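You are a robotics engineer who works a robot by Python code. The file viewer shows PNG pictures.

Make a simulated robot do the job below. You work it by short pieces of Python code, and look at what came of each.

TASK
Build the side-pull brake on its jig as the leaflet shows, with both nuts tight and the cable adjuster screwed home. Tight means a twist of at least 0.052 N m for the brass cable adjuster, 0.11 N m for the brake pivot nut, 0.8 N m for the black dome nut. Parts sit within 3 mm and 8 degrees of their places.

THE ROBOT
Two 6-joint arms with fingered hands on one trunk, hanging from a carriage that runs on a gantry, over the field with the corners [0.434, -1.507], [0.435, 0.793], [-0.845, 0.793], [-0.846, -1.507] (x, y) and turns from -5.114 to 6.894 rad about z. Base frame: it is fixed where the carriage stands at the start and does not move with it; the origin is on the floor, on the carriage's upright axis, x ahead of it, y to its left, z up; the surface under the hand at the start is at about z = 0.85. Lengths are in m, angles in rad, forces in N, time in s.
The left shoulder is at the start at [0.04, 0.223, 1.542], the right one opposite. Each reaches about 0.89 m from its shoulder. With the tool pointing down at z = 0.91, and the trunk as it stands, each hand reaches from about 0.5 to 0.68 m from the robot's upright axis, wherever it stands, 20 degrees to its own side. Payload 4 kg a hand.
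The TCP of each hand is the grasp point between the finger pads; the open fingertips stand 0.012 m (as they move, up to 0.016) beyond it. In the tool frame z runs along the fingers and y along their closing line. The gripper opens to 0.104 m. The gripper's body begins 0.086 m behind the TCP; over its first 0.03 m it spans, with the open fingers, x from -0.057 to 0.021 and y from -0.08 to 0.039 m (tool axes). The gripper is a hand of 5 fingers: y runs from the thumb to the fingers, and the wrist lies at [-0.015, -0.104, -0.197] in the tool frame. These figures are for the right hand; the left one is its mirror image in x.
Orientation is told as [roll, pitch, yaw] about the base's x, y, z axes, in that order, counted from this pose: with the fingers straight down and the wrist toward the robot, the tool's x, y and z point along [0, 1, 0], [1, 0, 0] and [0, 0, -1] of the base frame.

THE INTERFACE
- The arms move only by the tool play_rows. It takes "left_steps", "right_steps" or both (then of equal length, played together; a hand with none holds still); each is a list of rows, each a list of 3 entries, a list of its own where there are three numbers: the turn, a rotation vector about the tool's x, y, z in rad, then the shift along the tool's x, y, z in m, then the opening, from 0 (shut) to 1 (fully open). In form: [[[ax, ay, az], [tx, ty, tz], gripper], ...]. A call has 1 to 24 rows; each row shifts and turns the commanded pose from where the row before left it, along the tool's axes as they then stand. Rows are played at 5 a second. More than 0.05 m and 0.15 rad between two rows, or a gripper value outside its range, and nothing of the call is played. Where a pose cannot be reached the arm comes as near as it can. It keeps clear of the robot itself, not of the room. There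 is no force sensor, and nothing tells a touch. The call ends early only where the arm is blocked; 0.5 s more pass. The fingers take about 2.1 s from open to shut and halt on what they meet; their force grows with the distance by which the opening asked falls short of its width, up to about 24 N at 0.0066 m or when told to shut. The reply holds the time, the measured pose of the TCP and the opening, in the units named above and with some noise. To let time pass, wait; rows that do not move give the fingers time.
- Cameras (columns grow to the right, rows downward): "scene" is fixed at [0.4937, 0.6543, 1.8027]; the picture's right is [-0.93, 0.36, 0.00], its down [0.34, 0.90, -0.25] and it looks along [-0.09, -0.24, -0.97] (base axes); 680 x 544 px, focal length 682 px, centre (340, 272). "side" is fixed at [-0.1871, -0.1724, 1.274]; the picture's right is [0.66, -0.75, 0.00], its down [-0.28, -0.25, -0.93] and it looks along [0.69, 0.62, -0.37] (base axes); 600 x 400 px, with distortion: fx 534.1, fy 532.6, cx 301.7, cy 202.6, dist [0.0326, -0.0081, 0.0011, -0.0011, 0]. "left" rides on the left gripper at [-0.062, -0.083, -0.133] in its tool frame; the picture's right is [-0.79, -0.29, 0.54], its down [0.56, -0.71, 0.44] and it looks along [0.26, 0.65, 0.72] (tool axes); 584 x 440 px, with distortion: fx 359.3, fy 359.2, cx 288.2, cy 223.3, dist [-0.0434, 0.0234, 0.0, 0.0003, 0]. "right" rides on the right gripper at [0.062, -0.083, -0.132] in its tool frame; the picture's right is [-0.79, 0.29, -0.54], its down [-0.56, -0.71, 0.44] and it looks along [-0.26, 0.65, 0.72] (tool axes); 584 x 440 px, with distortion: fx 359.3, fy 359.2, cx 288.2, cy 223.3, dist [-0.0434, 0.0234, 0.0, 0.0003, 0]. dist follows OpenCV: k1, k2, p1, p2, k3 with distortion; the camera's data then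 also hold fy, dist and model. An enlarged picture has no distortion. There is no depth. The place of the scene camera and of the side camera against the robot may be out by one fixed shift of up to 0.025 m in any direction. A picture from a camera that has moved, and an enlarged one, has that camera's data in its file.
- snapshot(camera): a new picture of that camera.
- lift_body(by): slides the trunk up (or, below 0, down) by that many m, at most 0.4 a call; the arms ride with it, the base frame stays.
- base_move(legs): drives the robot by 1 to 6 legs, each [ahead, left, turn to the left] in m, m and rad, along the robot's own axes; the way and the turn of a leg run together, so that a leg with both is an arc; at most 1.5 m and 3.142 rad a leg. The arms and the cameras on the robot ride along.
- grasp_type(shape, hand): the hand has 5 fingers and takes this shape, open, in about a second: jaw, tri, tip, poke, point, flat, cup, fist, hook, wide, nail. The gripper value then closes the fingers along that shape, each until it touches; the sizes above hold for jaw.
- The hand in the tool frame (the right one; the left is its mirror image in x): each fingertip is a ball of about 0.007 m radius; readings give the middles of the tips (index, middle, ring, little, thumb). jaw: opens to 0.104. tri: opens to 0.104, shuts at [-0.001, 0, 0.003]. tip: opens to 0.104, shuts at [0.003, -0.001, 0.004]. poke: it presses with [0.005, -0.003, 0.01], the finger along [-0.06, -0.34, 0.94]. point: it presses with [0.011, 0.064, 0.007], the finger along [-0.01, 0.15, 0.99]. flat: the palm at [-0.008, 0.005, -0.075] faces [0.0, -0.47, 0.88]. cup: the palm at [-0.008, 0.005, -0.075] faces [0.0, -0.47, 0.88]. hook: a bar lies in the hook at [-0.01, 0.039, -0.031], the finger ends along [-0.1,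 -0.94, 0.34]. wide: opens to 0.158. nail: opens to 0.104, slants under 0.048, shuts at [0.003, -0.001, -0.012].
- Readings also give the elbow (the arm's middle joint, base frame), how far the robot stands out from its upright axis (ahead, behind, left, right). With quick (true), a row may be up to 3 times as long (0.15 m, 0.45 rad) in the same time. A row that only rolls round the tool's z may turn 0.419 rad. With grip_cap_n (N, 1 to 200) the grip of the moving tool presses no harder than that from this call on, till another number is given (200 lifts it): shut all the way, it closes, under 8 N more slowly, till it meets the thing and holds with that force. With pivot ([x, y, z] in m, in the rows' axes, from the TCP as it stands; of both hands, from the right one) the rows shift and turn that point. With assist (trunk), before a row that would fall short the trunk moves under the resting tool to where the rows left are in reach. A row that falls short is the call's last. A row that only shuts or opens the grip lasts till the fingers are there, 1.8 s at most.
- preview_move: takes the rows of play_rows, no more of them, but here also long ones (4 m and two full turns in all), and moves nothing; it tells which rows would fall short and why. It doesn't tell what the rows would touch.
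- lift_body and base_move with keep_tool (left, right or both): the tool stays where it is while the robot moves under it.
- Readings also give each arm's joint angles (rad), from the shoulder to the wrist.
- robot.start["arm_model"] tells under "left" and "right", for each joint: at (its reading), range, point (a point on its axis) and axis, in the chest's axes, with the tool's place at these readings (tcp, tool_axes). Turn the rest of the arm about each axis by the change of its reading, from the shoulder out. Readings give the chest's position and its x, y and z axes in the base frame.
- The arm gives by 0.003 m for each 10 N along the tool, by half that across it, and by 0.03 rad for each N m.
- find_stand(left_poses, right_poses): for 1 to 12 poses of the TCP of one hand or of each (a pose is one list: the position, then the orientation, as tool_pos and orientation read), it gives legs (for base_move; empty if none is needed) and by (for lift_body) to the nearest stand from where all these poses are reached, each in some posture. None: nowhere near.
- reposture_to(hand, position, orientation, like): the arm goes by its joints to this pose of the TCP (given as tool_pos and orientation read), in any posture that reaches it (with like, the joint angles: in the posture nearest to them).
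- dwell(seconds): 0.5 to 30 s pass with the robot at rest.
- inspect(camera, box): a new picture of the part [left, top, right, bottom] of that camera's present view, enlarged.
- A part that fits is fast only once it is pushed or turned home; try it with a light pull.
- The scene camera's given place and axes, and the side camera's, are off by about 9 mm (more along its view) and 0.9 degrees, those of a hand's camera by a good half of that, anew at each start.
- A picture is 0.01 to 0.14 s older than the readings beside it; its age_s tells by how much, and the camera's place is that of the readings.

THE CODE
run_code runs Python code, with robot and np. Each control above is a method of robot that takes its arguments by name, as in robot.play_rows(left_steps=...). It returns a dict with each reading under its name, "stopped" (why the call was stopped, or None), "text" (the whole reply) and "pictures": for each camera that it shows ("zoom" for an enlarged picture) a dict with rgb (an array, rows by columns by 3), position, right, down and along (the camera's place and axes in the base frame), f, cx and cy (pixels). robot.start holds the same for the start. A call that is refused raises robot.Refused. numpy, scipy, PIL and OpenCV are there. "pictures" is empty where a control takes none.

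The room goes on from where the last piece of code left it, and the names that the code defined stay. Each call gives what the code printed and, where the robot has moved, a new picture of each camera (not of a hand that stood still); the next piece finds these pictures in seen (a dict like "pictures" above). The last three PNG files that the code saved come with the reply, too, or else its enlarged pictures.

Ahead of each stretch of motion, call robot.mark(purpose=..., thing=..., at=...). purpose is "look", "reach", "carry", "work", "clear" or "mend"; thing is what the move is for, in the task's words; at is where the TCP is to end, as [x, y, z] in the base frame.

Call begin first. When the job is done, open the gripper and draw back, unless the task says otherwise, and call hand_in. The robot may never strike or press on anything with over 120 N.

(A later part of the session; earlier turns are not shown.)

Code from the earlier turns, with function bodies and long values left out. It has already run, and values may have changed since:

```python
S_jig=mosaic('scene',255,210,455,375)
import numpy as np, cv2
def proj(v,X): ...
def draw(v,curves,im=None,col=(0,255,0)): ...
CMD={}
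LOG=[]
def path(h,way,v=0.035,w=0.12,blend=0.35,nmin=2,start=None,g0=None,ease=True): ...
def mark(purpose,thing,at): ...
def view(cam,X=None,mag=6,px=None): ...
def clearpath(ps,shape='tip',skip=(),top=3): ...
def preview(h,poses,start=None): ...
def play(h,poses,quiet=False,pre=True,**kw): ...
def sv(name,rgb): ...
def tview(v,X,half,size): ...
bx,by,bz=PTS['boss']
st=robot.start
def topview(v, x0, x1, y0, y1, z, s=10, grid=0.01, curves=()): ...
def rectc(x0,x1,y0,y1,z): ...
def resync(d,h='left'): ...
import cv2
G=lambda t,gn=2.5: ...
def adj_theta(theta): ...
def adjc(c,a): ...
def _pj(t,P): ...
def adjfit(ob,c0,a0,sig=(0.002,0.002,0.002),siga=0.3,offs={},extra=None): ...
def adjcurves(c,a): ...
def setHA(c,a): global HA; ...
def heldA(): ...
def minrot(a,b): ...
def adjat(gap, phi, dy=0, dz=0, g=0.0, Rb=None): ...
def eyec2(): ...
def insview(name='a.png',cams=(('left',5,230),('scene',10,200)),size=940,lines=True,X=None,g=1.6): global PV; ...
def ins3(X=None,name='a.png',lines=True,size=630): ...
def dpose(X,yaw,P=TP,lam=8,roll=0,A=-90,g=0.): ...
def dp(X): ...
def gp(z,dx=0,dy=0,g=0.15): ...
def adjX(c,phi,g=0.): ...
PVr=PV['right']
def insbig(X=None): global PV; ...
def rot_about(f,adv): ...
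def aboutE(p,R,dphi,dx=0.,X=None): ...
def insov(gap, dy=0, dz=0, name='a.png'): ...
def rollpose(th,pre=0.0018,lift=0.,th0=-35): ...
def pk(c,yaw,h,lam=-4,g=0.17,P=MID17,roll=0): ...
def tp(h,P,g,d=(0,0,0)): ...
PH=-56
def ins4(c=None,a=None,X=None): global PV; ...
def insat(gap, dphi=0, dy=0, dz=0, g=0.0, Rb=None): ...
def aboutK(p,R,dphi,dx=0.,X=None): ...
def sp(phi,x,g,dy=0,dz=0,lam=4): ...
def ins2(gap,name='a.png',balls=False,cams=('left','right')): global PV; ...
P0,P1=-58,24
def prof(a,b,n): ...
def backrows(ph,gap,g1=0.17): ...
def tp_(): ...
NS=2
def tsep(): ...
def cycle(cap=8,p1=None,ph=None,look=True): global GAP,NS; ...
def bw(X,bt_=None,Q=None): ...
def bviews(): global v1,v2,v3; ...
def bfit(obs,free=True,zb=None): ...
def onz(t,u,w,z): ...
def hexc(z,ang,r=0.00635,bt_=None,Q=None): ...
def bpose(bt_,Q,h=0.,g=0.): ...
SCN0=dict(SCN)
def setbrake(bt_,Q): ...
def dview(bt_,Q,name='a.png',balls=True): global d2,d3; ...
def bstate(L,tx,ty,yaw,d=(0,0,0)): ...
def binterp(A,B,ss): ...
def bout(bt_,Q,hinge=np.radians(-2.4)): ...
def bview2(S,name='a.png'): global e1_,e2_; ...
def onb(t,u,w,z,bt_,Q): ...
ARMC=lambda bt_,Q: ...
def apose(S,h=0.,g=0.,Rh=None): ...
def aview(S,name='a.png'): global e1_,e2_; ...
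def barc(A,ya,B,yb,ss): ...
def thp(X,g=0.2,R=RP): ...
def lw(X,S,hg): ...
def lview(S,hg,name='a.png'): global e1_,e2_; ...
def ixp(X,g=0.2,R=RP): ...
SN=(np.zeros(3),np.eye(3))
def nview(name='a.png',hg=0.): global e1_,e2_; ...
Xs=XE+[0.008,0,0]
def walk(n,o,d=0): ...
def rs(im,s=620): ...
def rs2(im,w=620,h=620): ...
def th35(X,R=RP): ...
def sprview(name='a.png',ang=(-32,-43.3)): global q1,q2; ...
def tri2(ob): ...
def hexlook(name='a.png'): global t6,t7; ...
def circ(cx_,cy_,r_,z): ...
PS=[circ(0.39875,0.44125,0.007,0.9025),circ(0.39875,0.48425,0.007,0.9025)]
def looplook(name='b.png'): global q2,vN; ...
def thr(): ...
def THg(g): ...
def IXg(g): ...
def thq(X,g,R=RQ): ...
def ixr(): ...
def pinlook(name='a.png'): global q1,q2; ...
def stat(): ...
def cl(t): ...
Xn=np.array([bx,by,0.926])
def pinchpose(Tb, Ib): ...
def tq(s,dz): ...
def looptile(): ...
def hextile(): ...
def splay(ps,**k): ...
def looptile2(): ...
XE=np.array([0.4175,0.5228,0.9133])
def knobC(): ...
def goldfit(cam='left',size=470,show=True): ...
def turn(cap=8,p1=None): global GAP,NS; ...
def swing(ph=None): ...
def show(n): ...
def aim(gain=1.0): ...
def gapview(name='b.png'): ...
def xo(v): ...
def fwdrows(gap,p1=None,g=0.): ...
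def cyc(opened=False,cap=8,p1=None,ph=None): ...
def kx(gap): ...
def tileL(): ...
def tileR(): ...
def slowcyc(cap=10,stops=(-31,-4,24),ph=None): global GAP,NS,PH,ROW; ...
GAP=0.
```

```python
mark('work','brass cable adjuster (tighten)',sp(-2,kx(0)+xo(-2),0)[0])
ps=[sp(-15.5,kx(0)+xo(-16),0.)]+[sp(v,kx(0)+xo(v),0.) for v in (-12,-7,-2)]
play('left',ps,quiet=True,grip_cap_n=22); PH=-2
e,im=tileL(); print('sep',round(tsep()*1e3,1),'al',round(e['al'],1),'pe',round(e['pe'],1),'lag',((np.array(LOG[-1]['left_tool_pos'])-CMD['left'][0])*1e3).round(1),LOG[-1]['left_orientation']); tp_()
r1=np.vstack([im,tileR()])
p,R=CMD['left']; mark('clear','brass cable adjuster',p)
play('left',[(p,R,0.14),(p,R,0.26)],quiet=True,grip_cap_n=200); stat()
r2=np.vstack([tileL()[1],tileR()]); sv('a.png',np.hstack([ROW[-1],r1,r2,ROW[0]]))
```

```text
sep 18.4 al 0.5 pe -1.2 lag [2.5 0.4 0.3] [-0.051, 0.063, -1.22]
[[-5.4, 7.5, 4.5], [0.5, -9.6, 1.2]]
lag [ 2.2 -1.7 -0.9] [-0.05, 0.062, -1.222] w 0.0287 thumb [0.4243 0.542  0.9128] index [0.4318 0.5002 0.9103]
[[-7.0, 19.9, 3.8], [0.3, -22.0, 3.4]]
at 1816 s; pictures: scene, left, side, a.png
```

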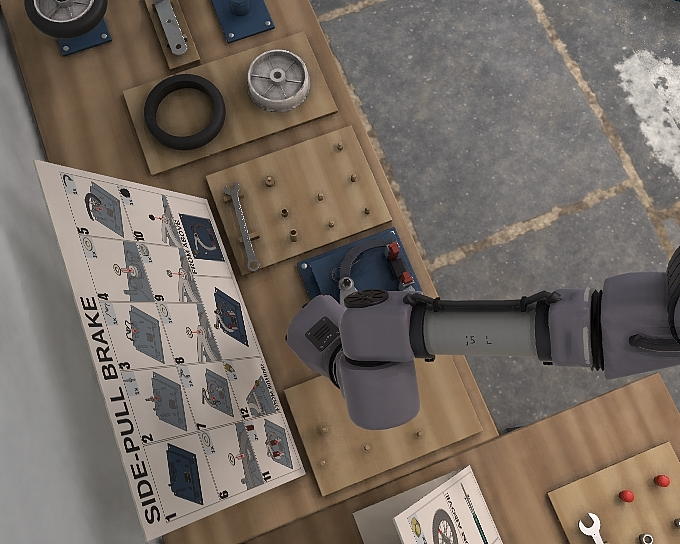

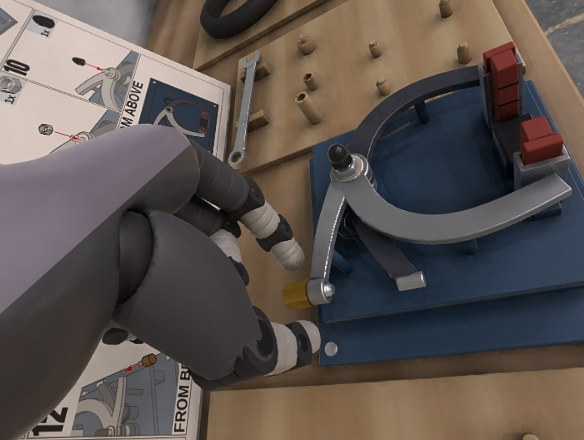

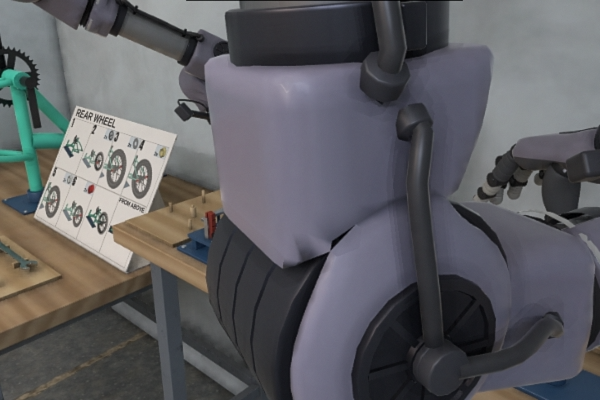

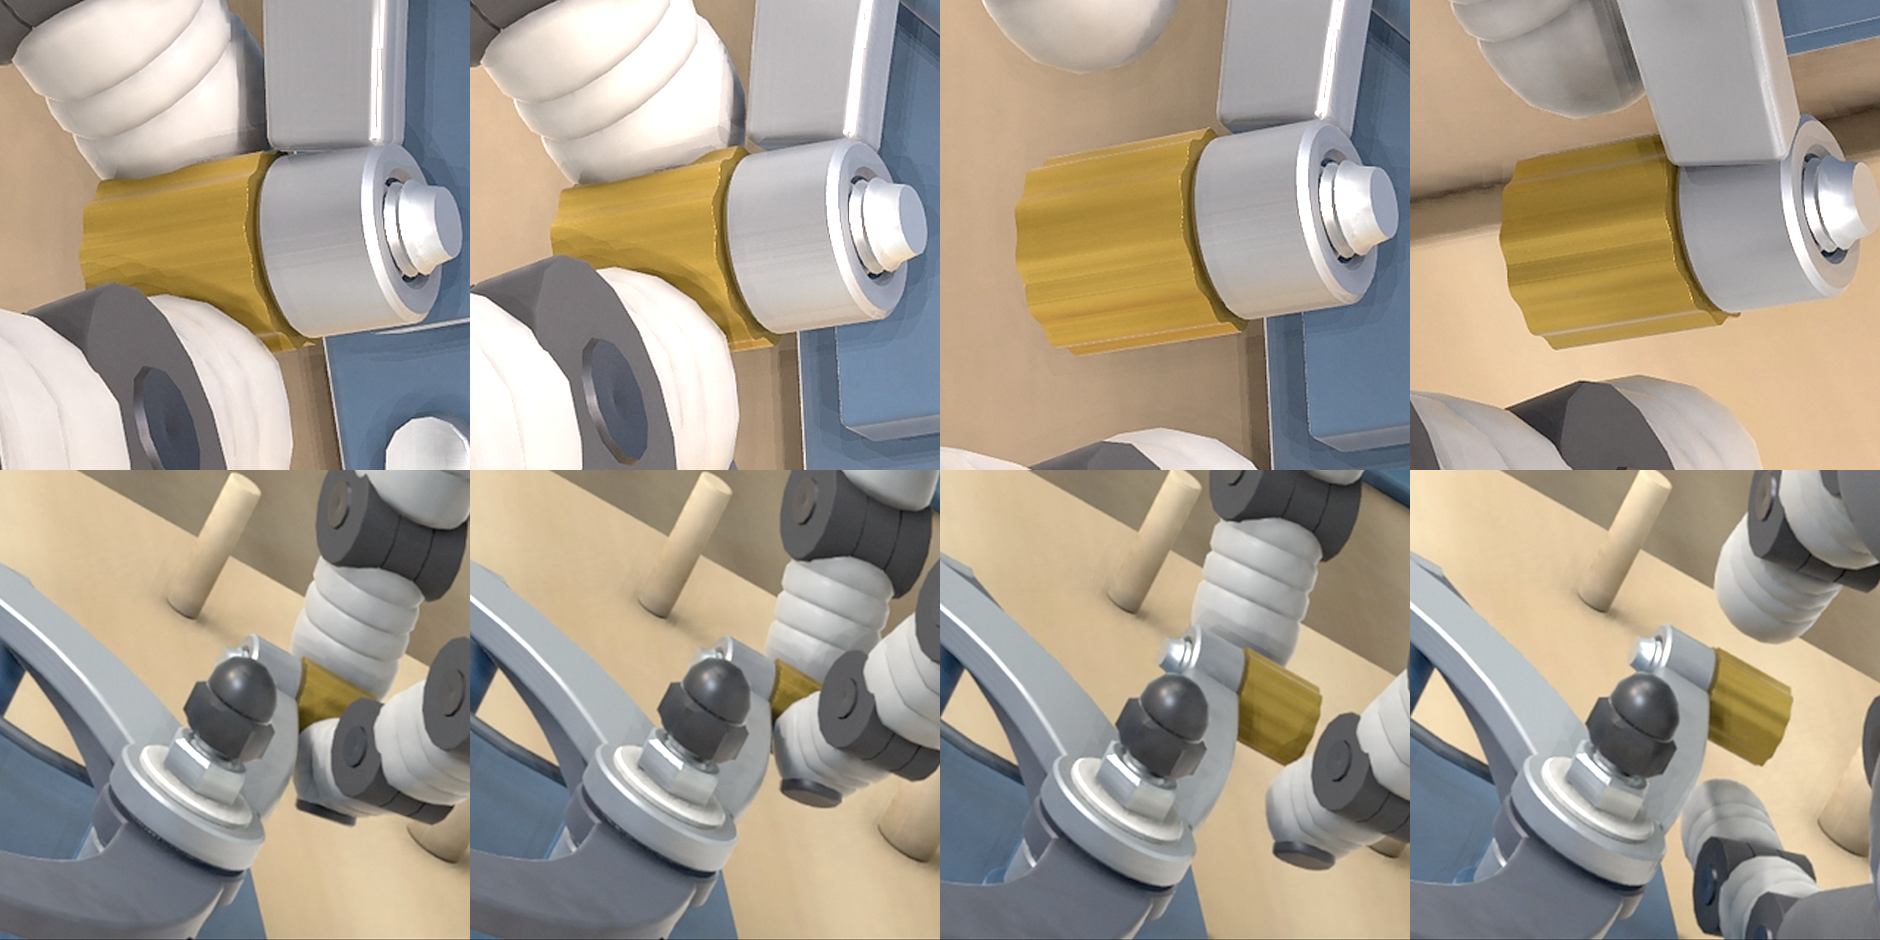

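```python
def crp(x_): return cv2.resize(x_[470+150:470+310,240:400],(640,640),interpolation=cv2.INTER_CUBIC)
top=np.hstack([crp(ROW[0]),crp(r2)])
cols=[]
for x_ in ROW+[r1,r2]:
    im=x_[:470].astype(np.float32); mk=(im[...,2]<0.5*im[...,0])&(im[...,1]>0.6*im[...,0])
    ys,xs=np.nonzero(cv2.morphologyEx(mk.astype(np.uint8),cv2.MORPH_OPEN,np.ones((5,5),np.uint8))); x0=int(np.percentile(xs,0.2))
    cols.append(cv2.resize(x_[110:370,max(0,x0-12):max(0,x0-12)+52],(182,640),interpolation=cv2.INTER_CUBIC))
bot=np.hstack(cols); bot=np.hstack([bot,np.zeros((640,1280-bot.shape[1],3),np.uint8)])
sv('a.png',np.vstack([top,bot]))
```

```text
at 1816 s; pictures: a.png
```

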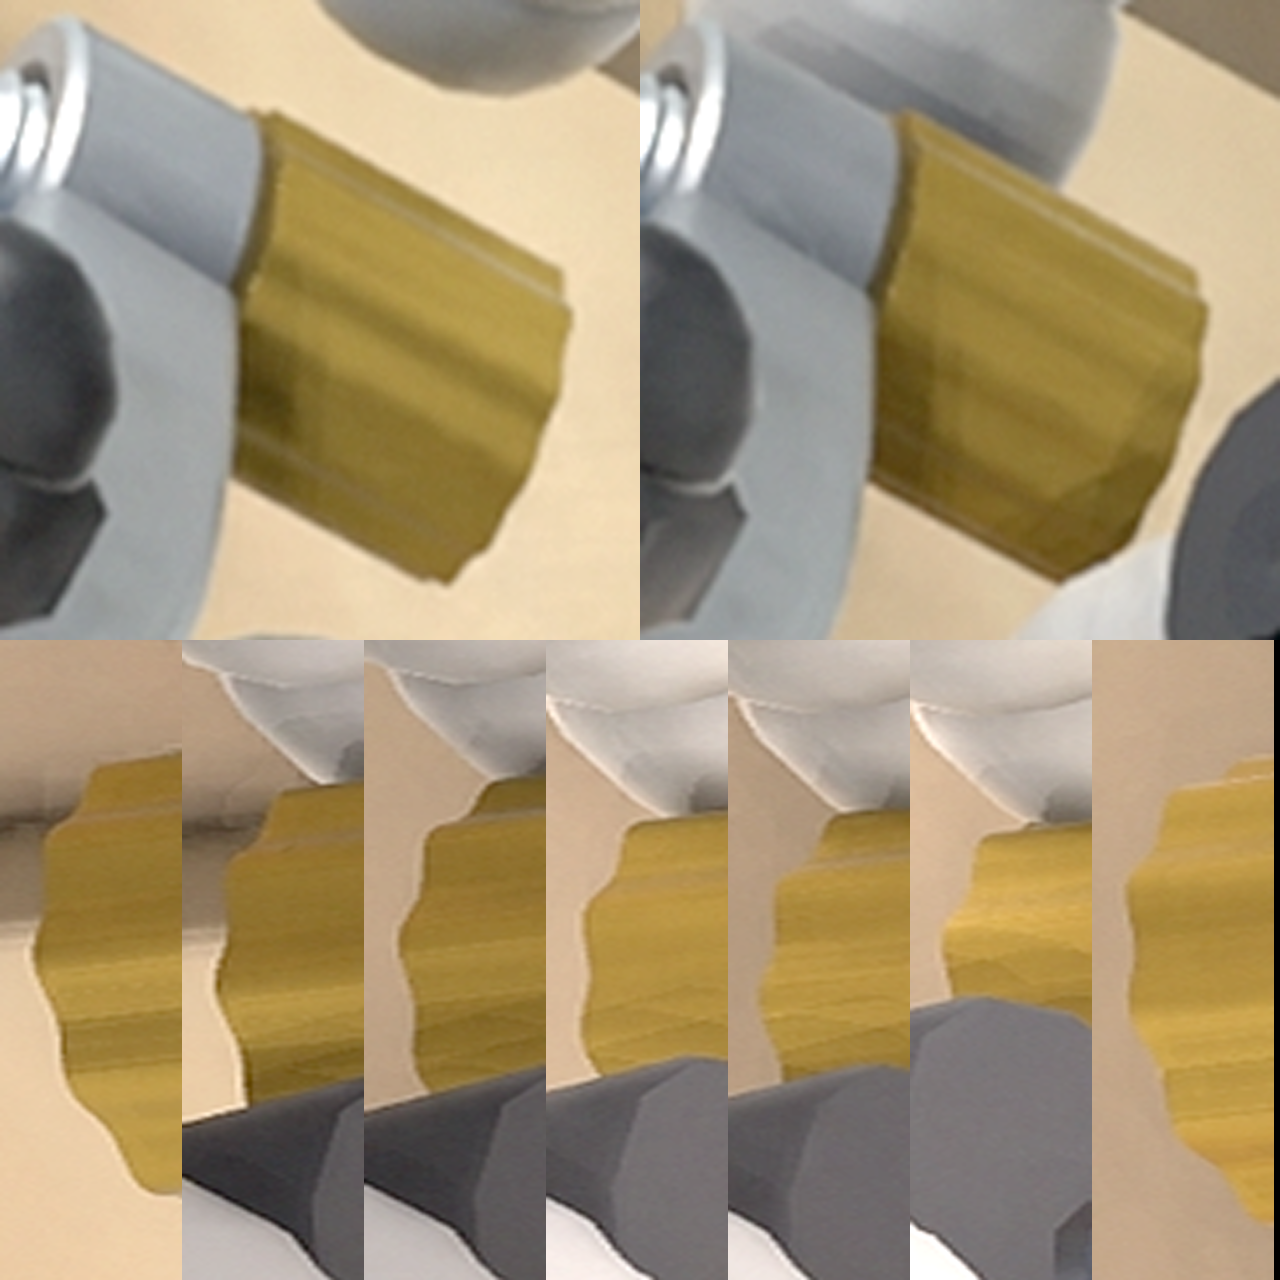

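```python
X=np.array([0.317,by,0.91]); vH=view('scene',X,7)
cur=[rectc(bx-0.0856,bx-0.0696,by+s*0.022,by+s*0.0308,0.9215) for s in (1,-1)]
im=topview(cl(vH),0.295,0.345,by-0.045,by+0.045,0.9215,13,curves=cur)
im0=topview(cl(S_jig),0.295,0.345,by-0.045,by+0.045,0.889,13,curves=[np.c_[c_[:,:2],np.full(len(c_),0.889)] for c_ in cur])
sv('a.png',np.vstack([im,im0]))
X=np.array([0.317,0.47,0.9]); u1=tview(view('left',X,3),X,200,940); u2=tview(view('right',X,6),X,240,940)
sv('b.png',np.hstack([draw(G(u1,1.7),bout(*SN,0.)),draw(G(u2,1.7),bout(*SN,0.))]))
# the leaflet's view from above
Xl=np.array([0.56,0.335,0.895]); u3=tview(view('left',Xl,6),Xl,200,940); sv('c.png',draw(G(u3,1.8),[]))
print(SCN0['hD'],SCN0['hL'],SCN0['padF'],SCN0['padB'],SCN0['block'])
```

```text
('box', [0.3088, 0.4329, 0.884], [0.3246, 0.4421, 0.9215]) ('box', [0.3088, 0.4828, 0.884], [0.3246, 0.4919, 0.9215]) ('box', [0.3108, 0.4355, 0.886], [0.3226, 0.4497, 0.93]) ('box', [0.3108, 0.475, 0.886], [0.3226, 0.4892, 0.9297]) ('box', [np.float64(0.3077464435564934), np.float64(0.4502521387906265), np.float64(0.8839958704792601)], [np.float64(0.32574644355649335), np.float64(0.4752521387906265), np.float64(0.8999958704792601)])
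at 1816 s; pictures: a.png, b.png, c.png
```

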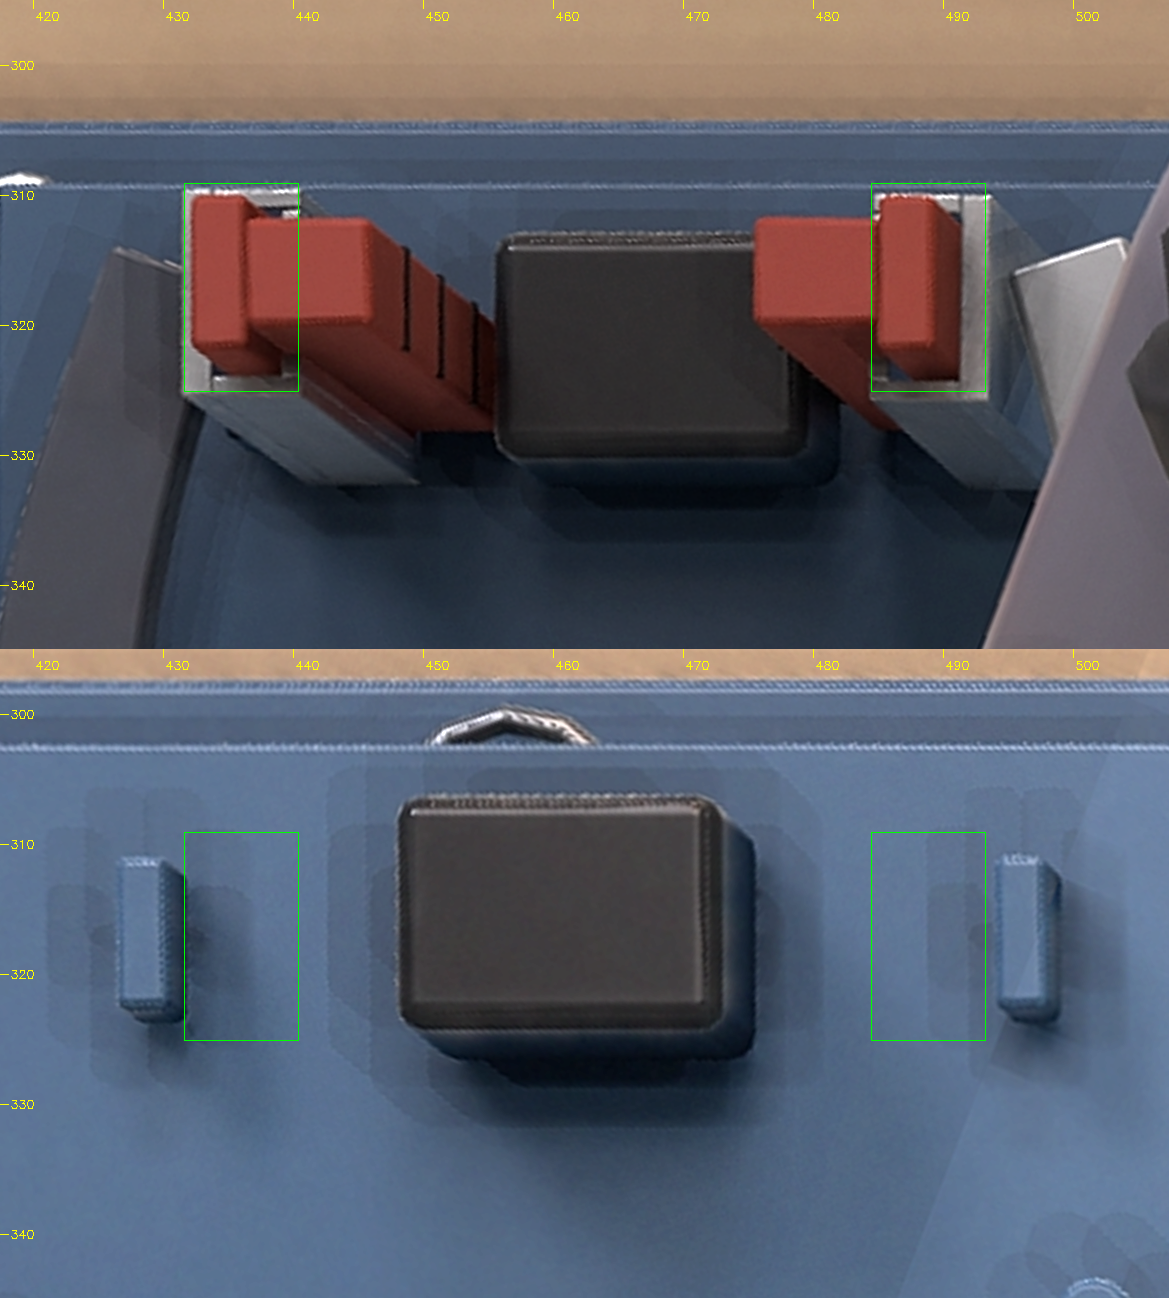

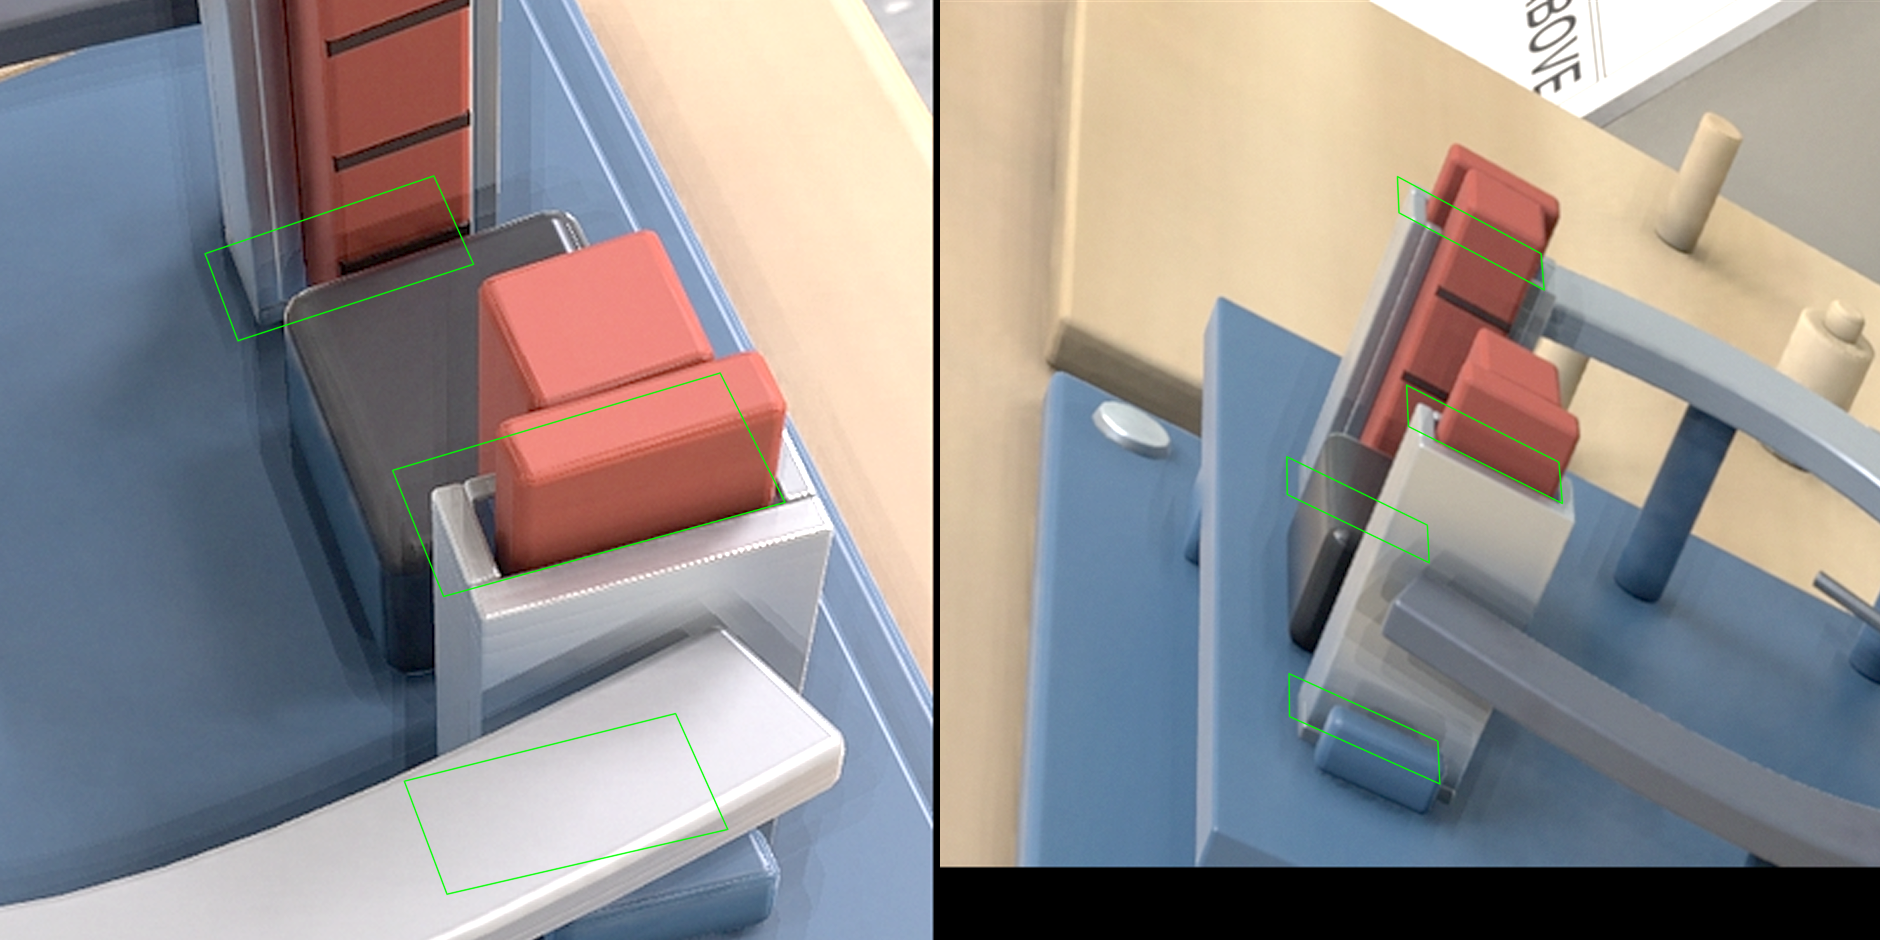

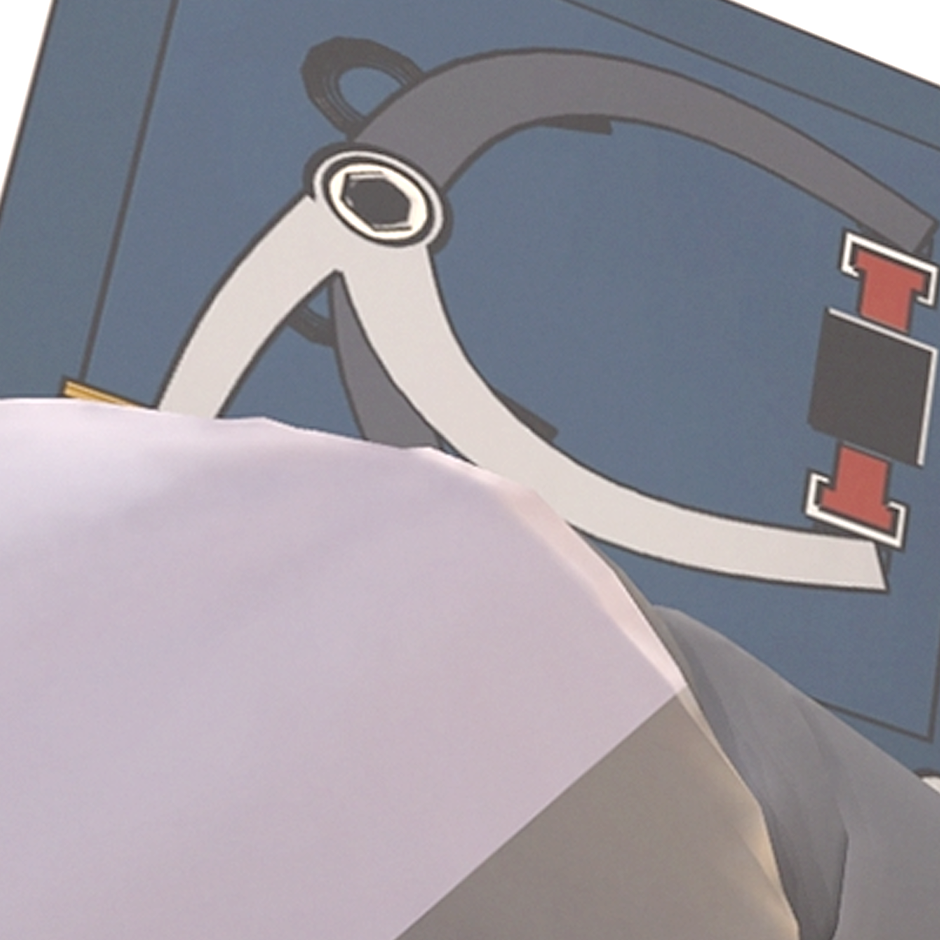

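```python
p,R=CMD['left']; pe_=np.array([0.385,0.615,1.03])
ps=path('left',[(p+[0.002,0,0.03],R,0.28),(p+[-0.003,0.02,0.075],R,0.6),(pe_,R,1.0)],v=0.025,g0=0.26)
print(len(ps),clearpath(ps[1:],'tip',top=4)); pv=preview('left',ps); print(pv)
if not pv:
    mark('clear','brake',pe_); play('left',ps,quiet=True); stat()
    X=np.array([0.372,0.475,0.905]); f1=tview(view('scene',X,4.2),X,260,940); f2=tview(view('right',X,3.4),X,255,940)
    sv('a.png',np.hstack([draw(G(f1,1.5),[]),draw(G(f2,1.5),[])]))
    tN=tview(view('right',Xs,13),Xs,190,940); ims=[]
    for t,X_ in ((PVr,Xn+[0,0,-0.002]),(tN,Xn+[0,0,-0.002])):
        vv=cl(t); u,w=proj(vv,X_); s=np.linalg.norm(np.array(proj(vv,X_+np.array(vv['right'])*0.001))-[u,w])
        ims.append(draw(G(tview(vv,X_,s*12,900),1.7),[]))
    sv('b.png',np.hstack(ims))
    vN=view('scene',[0.385,0.462,0.905],6)
    sv('c.png',topview(cl(vN),0.352,0.434,by-0.05,by+0.07,0.9015,12,curves=[np.c_[c_[:,:2],np.full(80,0.9015)] for c_ in PS]))
```

```text
11 [(19.8, 'thumb', 'eye', 0), (20.7, 'index', 'lev', 0), (22.3, 'index', 'eye', 0), (23.2, 'index', 'post4', 0)]
['left hand would fall short: row 7, 8, 9, 10, 11 (row 7: joint 4 at its end (1 is at the shoulder); short by 0.011 m and 0.0 rad; the last pose is in reach with the trunk moved by 0.05 m; with assist the robot looks for a place from which the rows are in reach)']
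at 1816 s; pictures: scene, side
```

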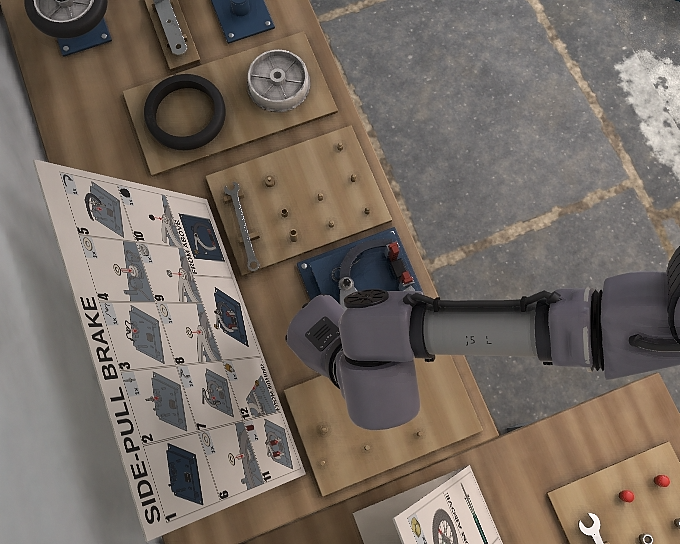

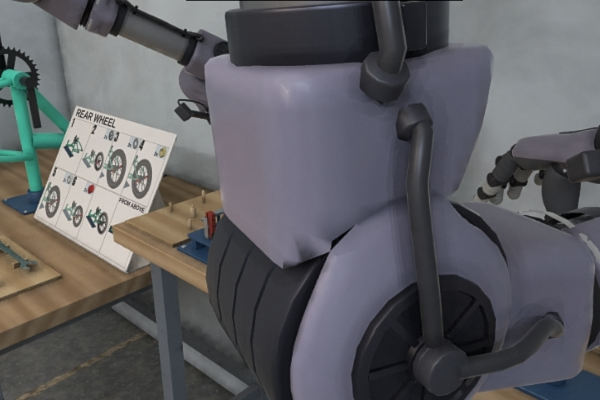

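```python
def finalpics():
    global f1,f2,tN,vN
    X=np.array([0.372,0.475,0.905]); f1=tview(view('scene',X,4.2),X,260,940); f2=tview(view('right',X,3.4),X,255,940)
    sv('a.png',np.hstack([draw(G(f1,1.5),[]),draw(G(f2,1.5),[])]))
    tN=tview(view('right',Xs,13),Xs,190,940); ims=[]
    for t,X_ in ((PVr,Xn+[0,0,-0.002]),(tN,Xn+[0,0,-0.002])):
        vv=cl(t); u,w=proj(vv,X_); s=np.linalg.norm(np.array(proj(vv,X_+np.array(vv['right'])*0.001))-[u,w])
        ims.append(draw(G(tview(vv,X_,s*12,900),1.7),[]))
    sv('b.png',np.hstack(ims))
    vN=view('scene',[0.385,0.462,0.905],6)
    sv('c.png',topview(cl(vN),0.352,0.434,by-0.05,by+0.07,0.9015,12,curves=[np.c_[c_[:,:2],np.full(80,0.9015)] for c_ in PS]))
p,R=CMD['left']
for pe_ in (np.array([0.43,0.64,1.005]),np.array([0.435,0.65,0.985])):
    ps=path('left',[(p+[0.002,0,0.03],R,0.28),(p+[0.003,0.025,0.065],R,0.6),(pe_,R,1.0)],v=0.025,g0=0.26)
    cp=clearpath(ps[1:],'tip',top=4); pv=preview('left',ps); print(len(ps),cp,pv)
    if not pv and cp[0][0]>10:
        mark('clear','brake',pe_); play('left',ps,quiet=True); stat(); finalpics(); break
```

```text
11 [(19.8, 'thumb', 'eye', 0), (20.6, 'index', 'lev', 0), (22.3, 'index', 'eye', 0), (23.2, 'index', 'post4', 0)] ['left hand would fall short: row 10 (row 10: joint 4 at its end (1 is at the shoulder); short by 0.017 m and 0.0 rad; the last pose is in reach with the trunk moved by 0.05 m; with assist the robot looks for a place from which the rows are in reach)']
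11 [(20.0, 'thumb', 'eye', 0), (20.8, 'index', 'lev', 0), (22.4, 'index', 'eye', 0), (23.4, 'index', 'post4', 0)] []
lag [ 3.5 -1.2 -1.7] [-0.05, 0.06, -1.223] w 0.0803 thumb [0.4218 0.6936 0.9831] index [0.4458 0.6013 0.9777]
[[-9.3, 47.4, 3.4], [-0.1, -47.7, 3.0]]
at 1819 s; pictures: scene, left, side, a.png, b.png, c.png
```

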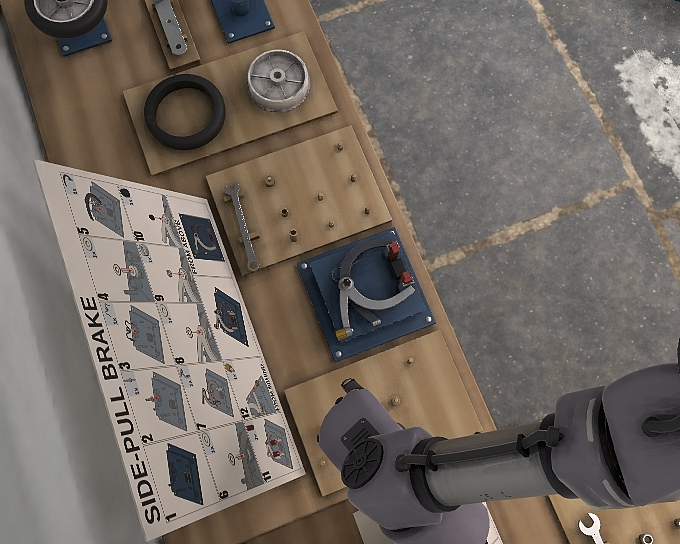

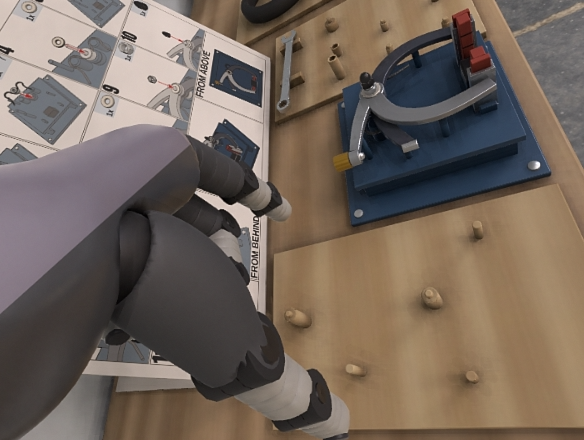

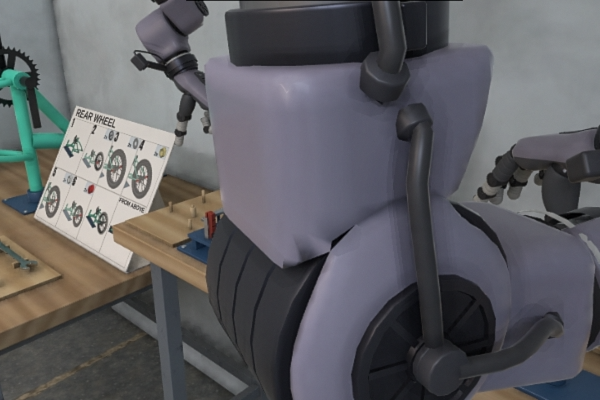

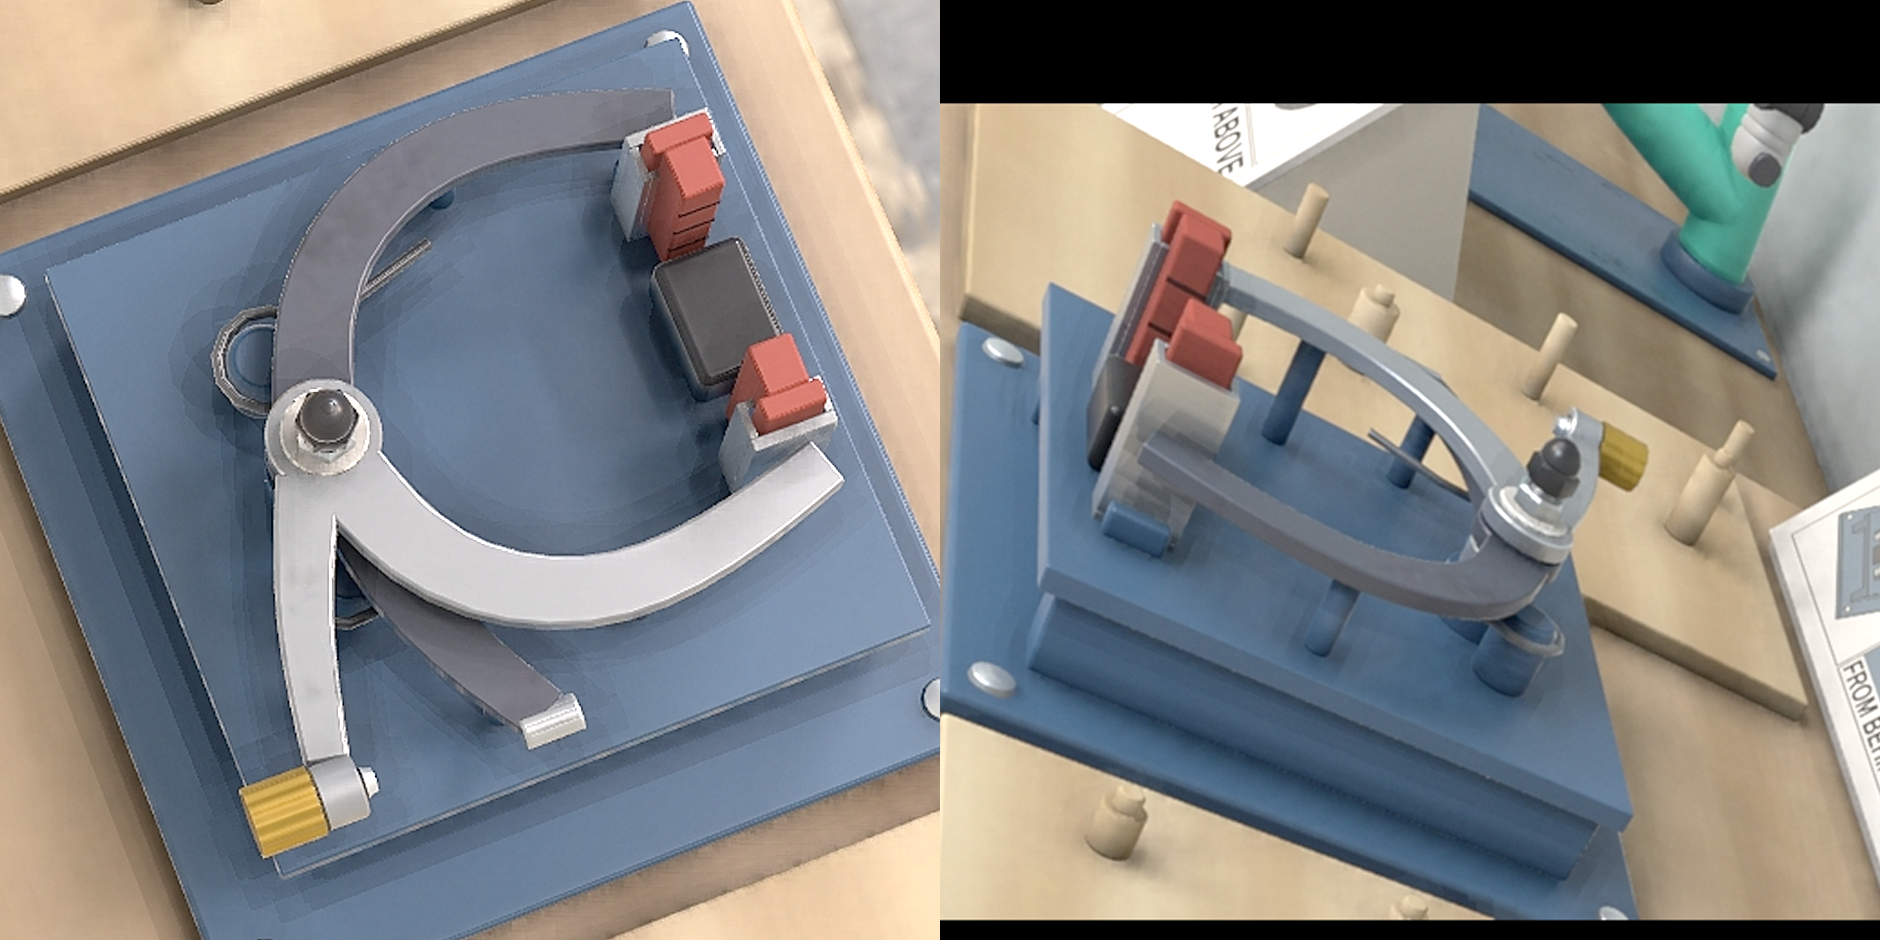

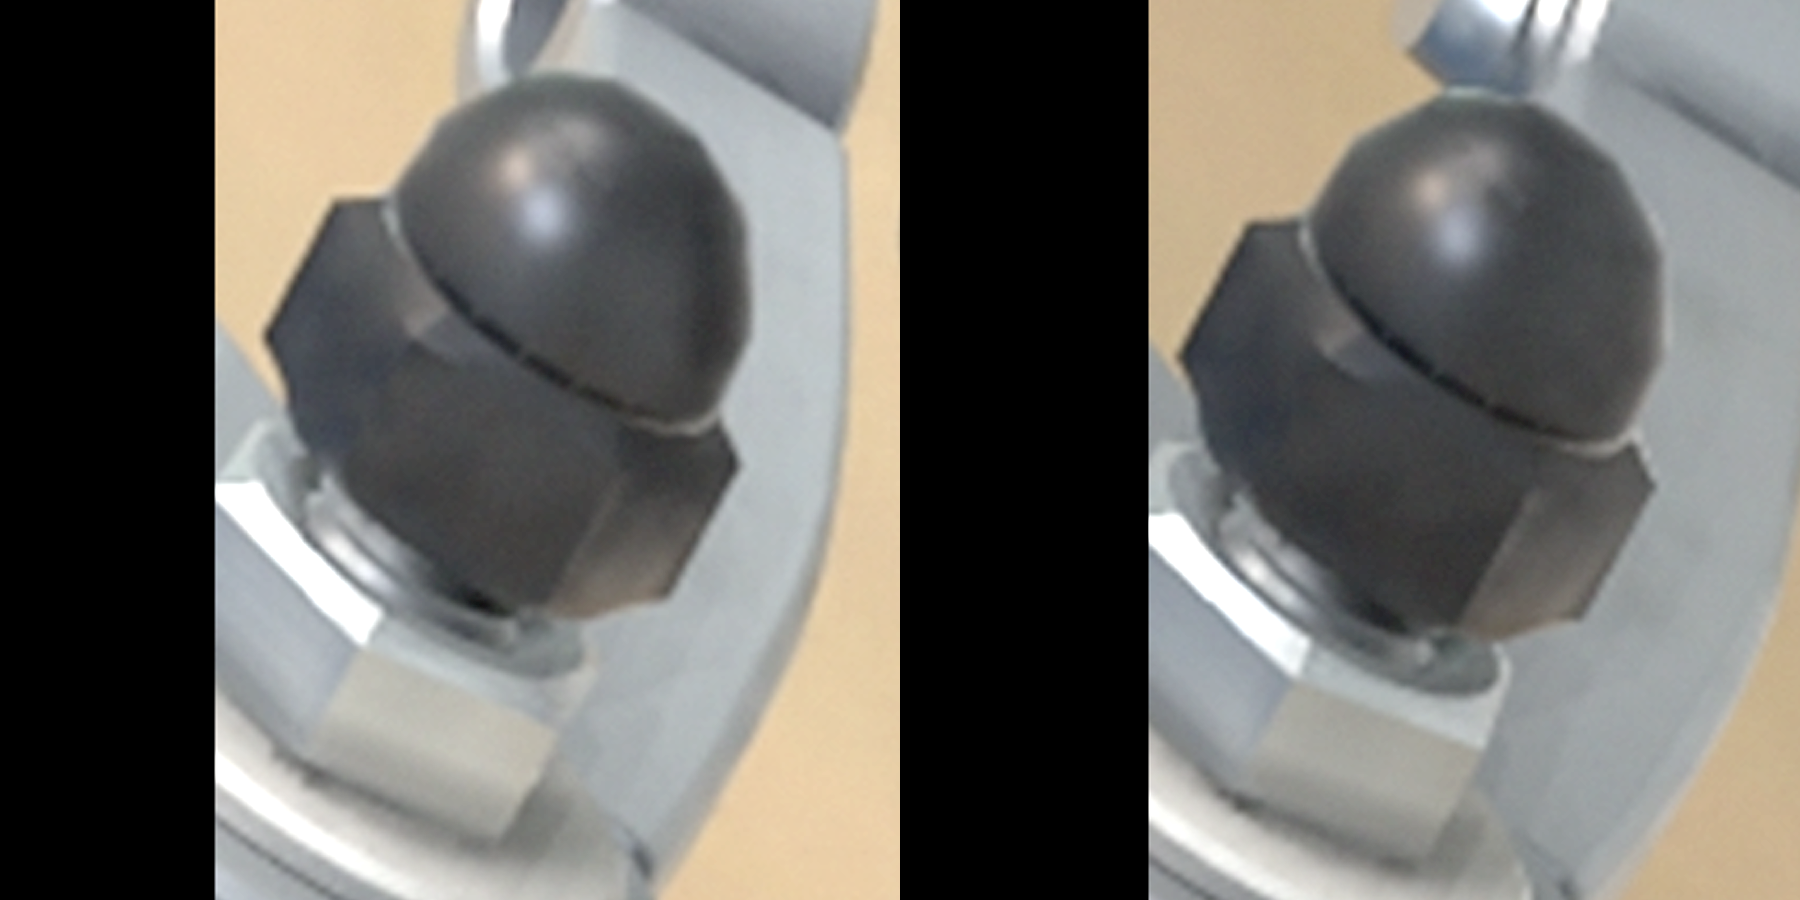

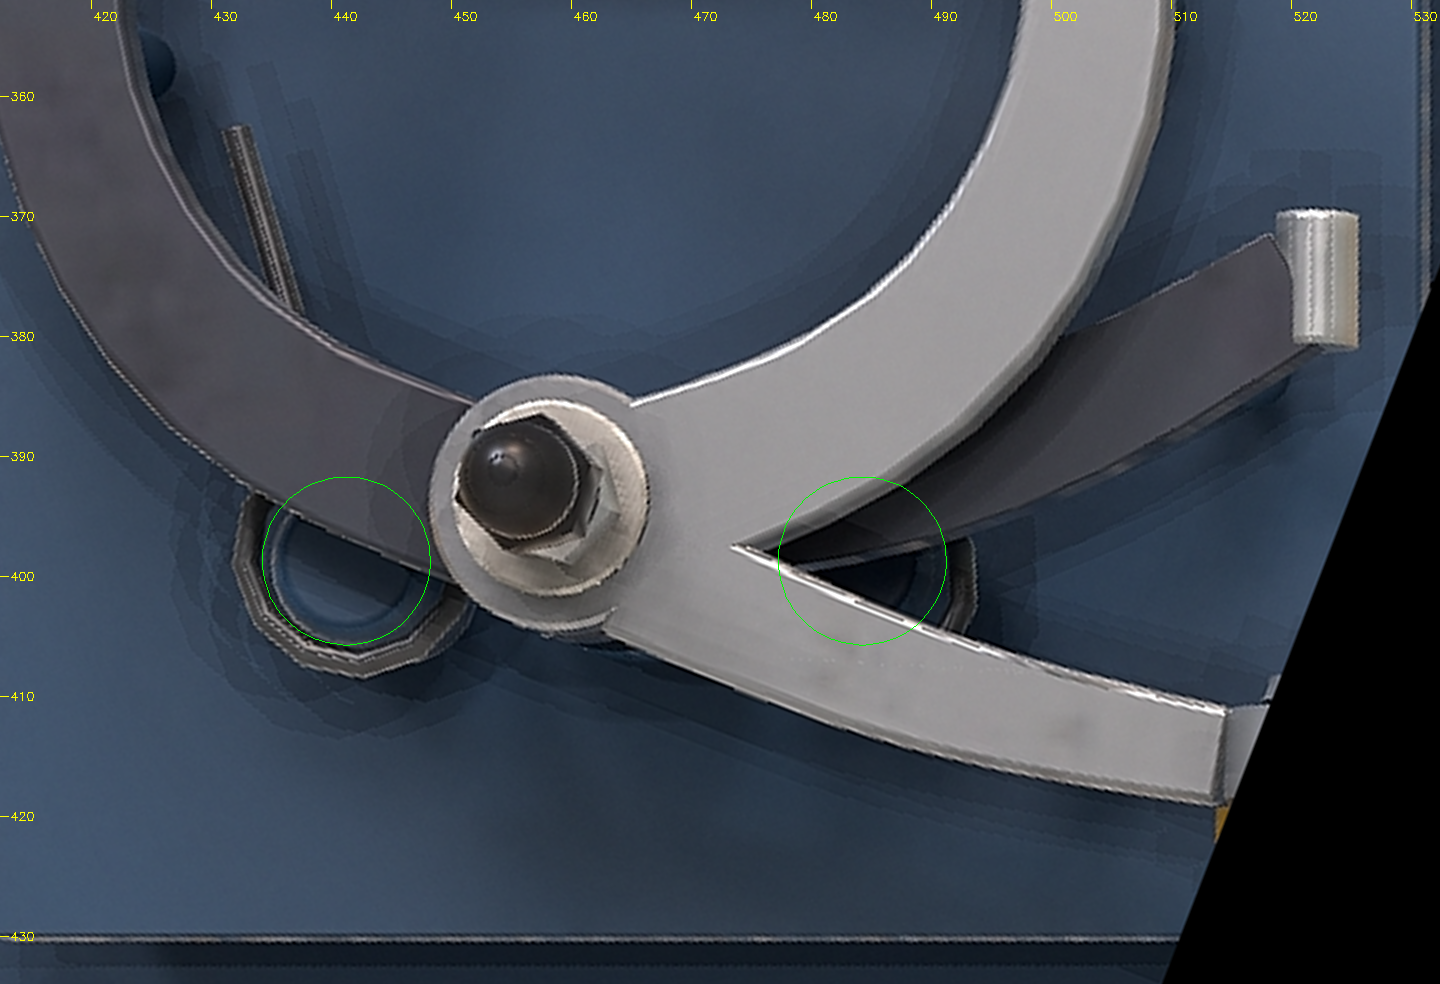

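```python
now_=robot.snapshot(camera='scene'); a0=st['pictures']['scene']['rgb']; a1=now_['pictures']['scene']['rgb']
sv('a.png',cv2.resize(np.hstack([a0,a1]),None,fx=1.4,fy=1.4,interpolation=cv2.INTER_CUBIC))
X=np.array([0.497,0.318,0.872]); sv('b.png',np.hstack([draw(G(tview(view('scene',X,4),X,260,800),1.5),[]),draw(G(tview(view('left',X,3),X,200,800),1.6),[])]))
print(now_.get('left_width'),now_.get('right_width'),now_.get('time_s'))
```

```text
scaled a.png 0.9978991596638656
None None None
at 1819 s; pictures: a.png, b.png
```

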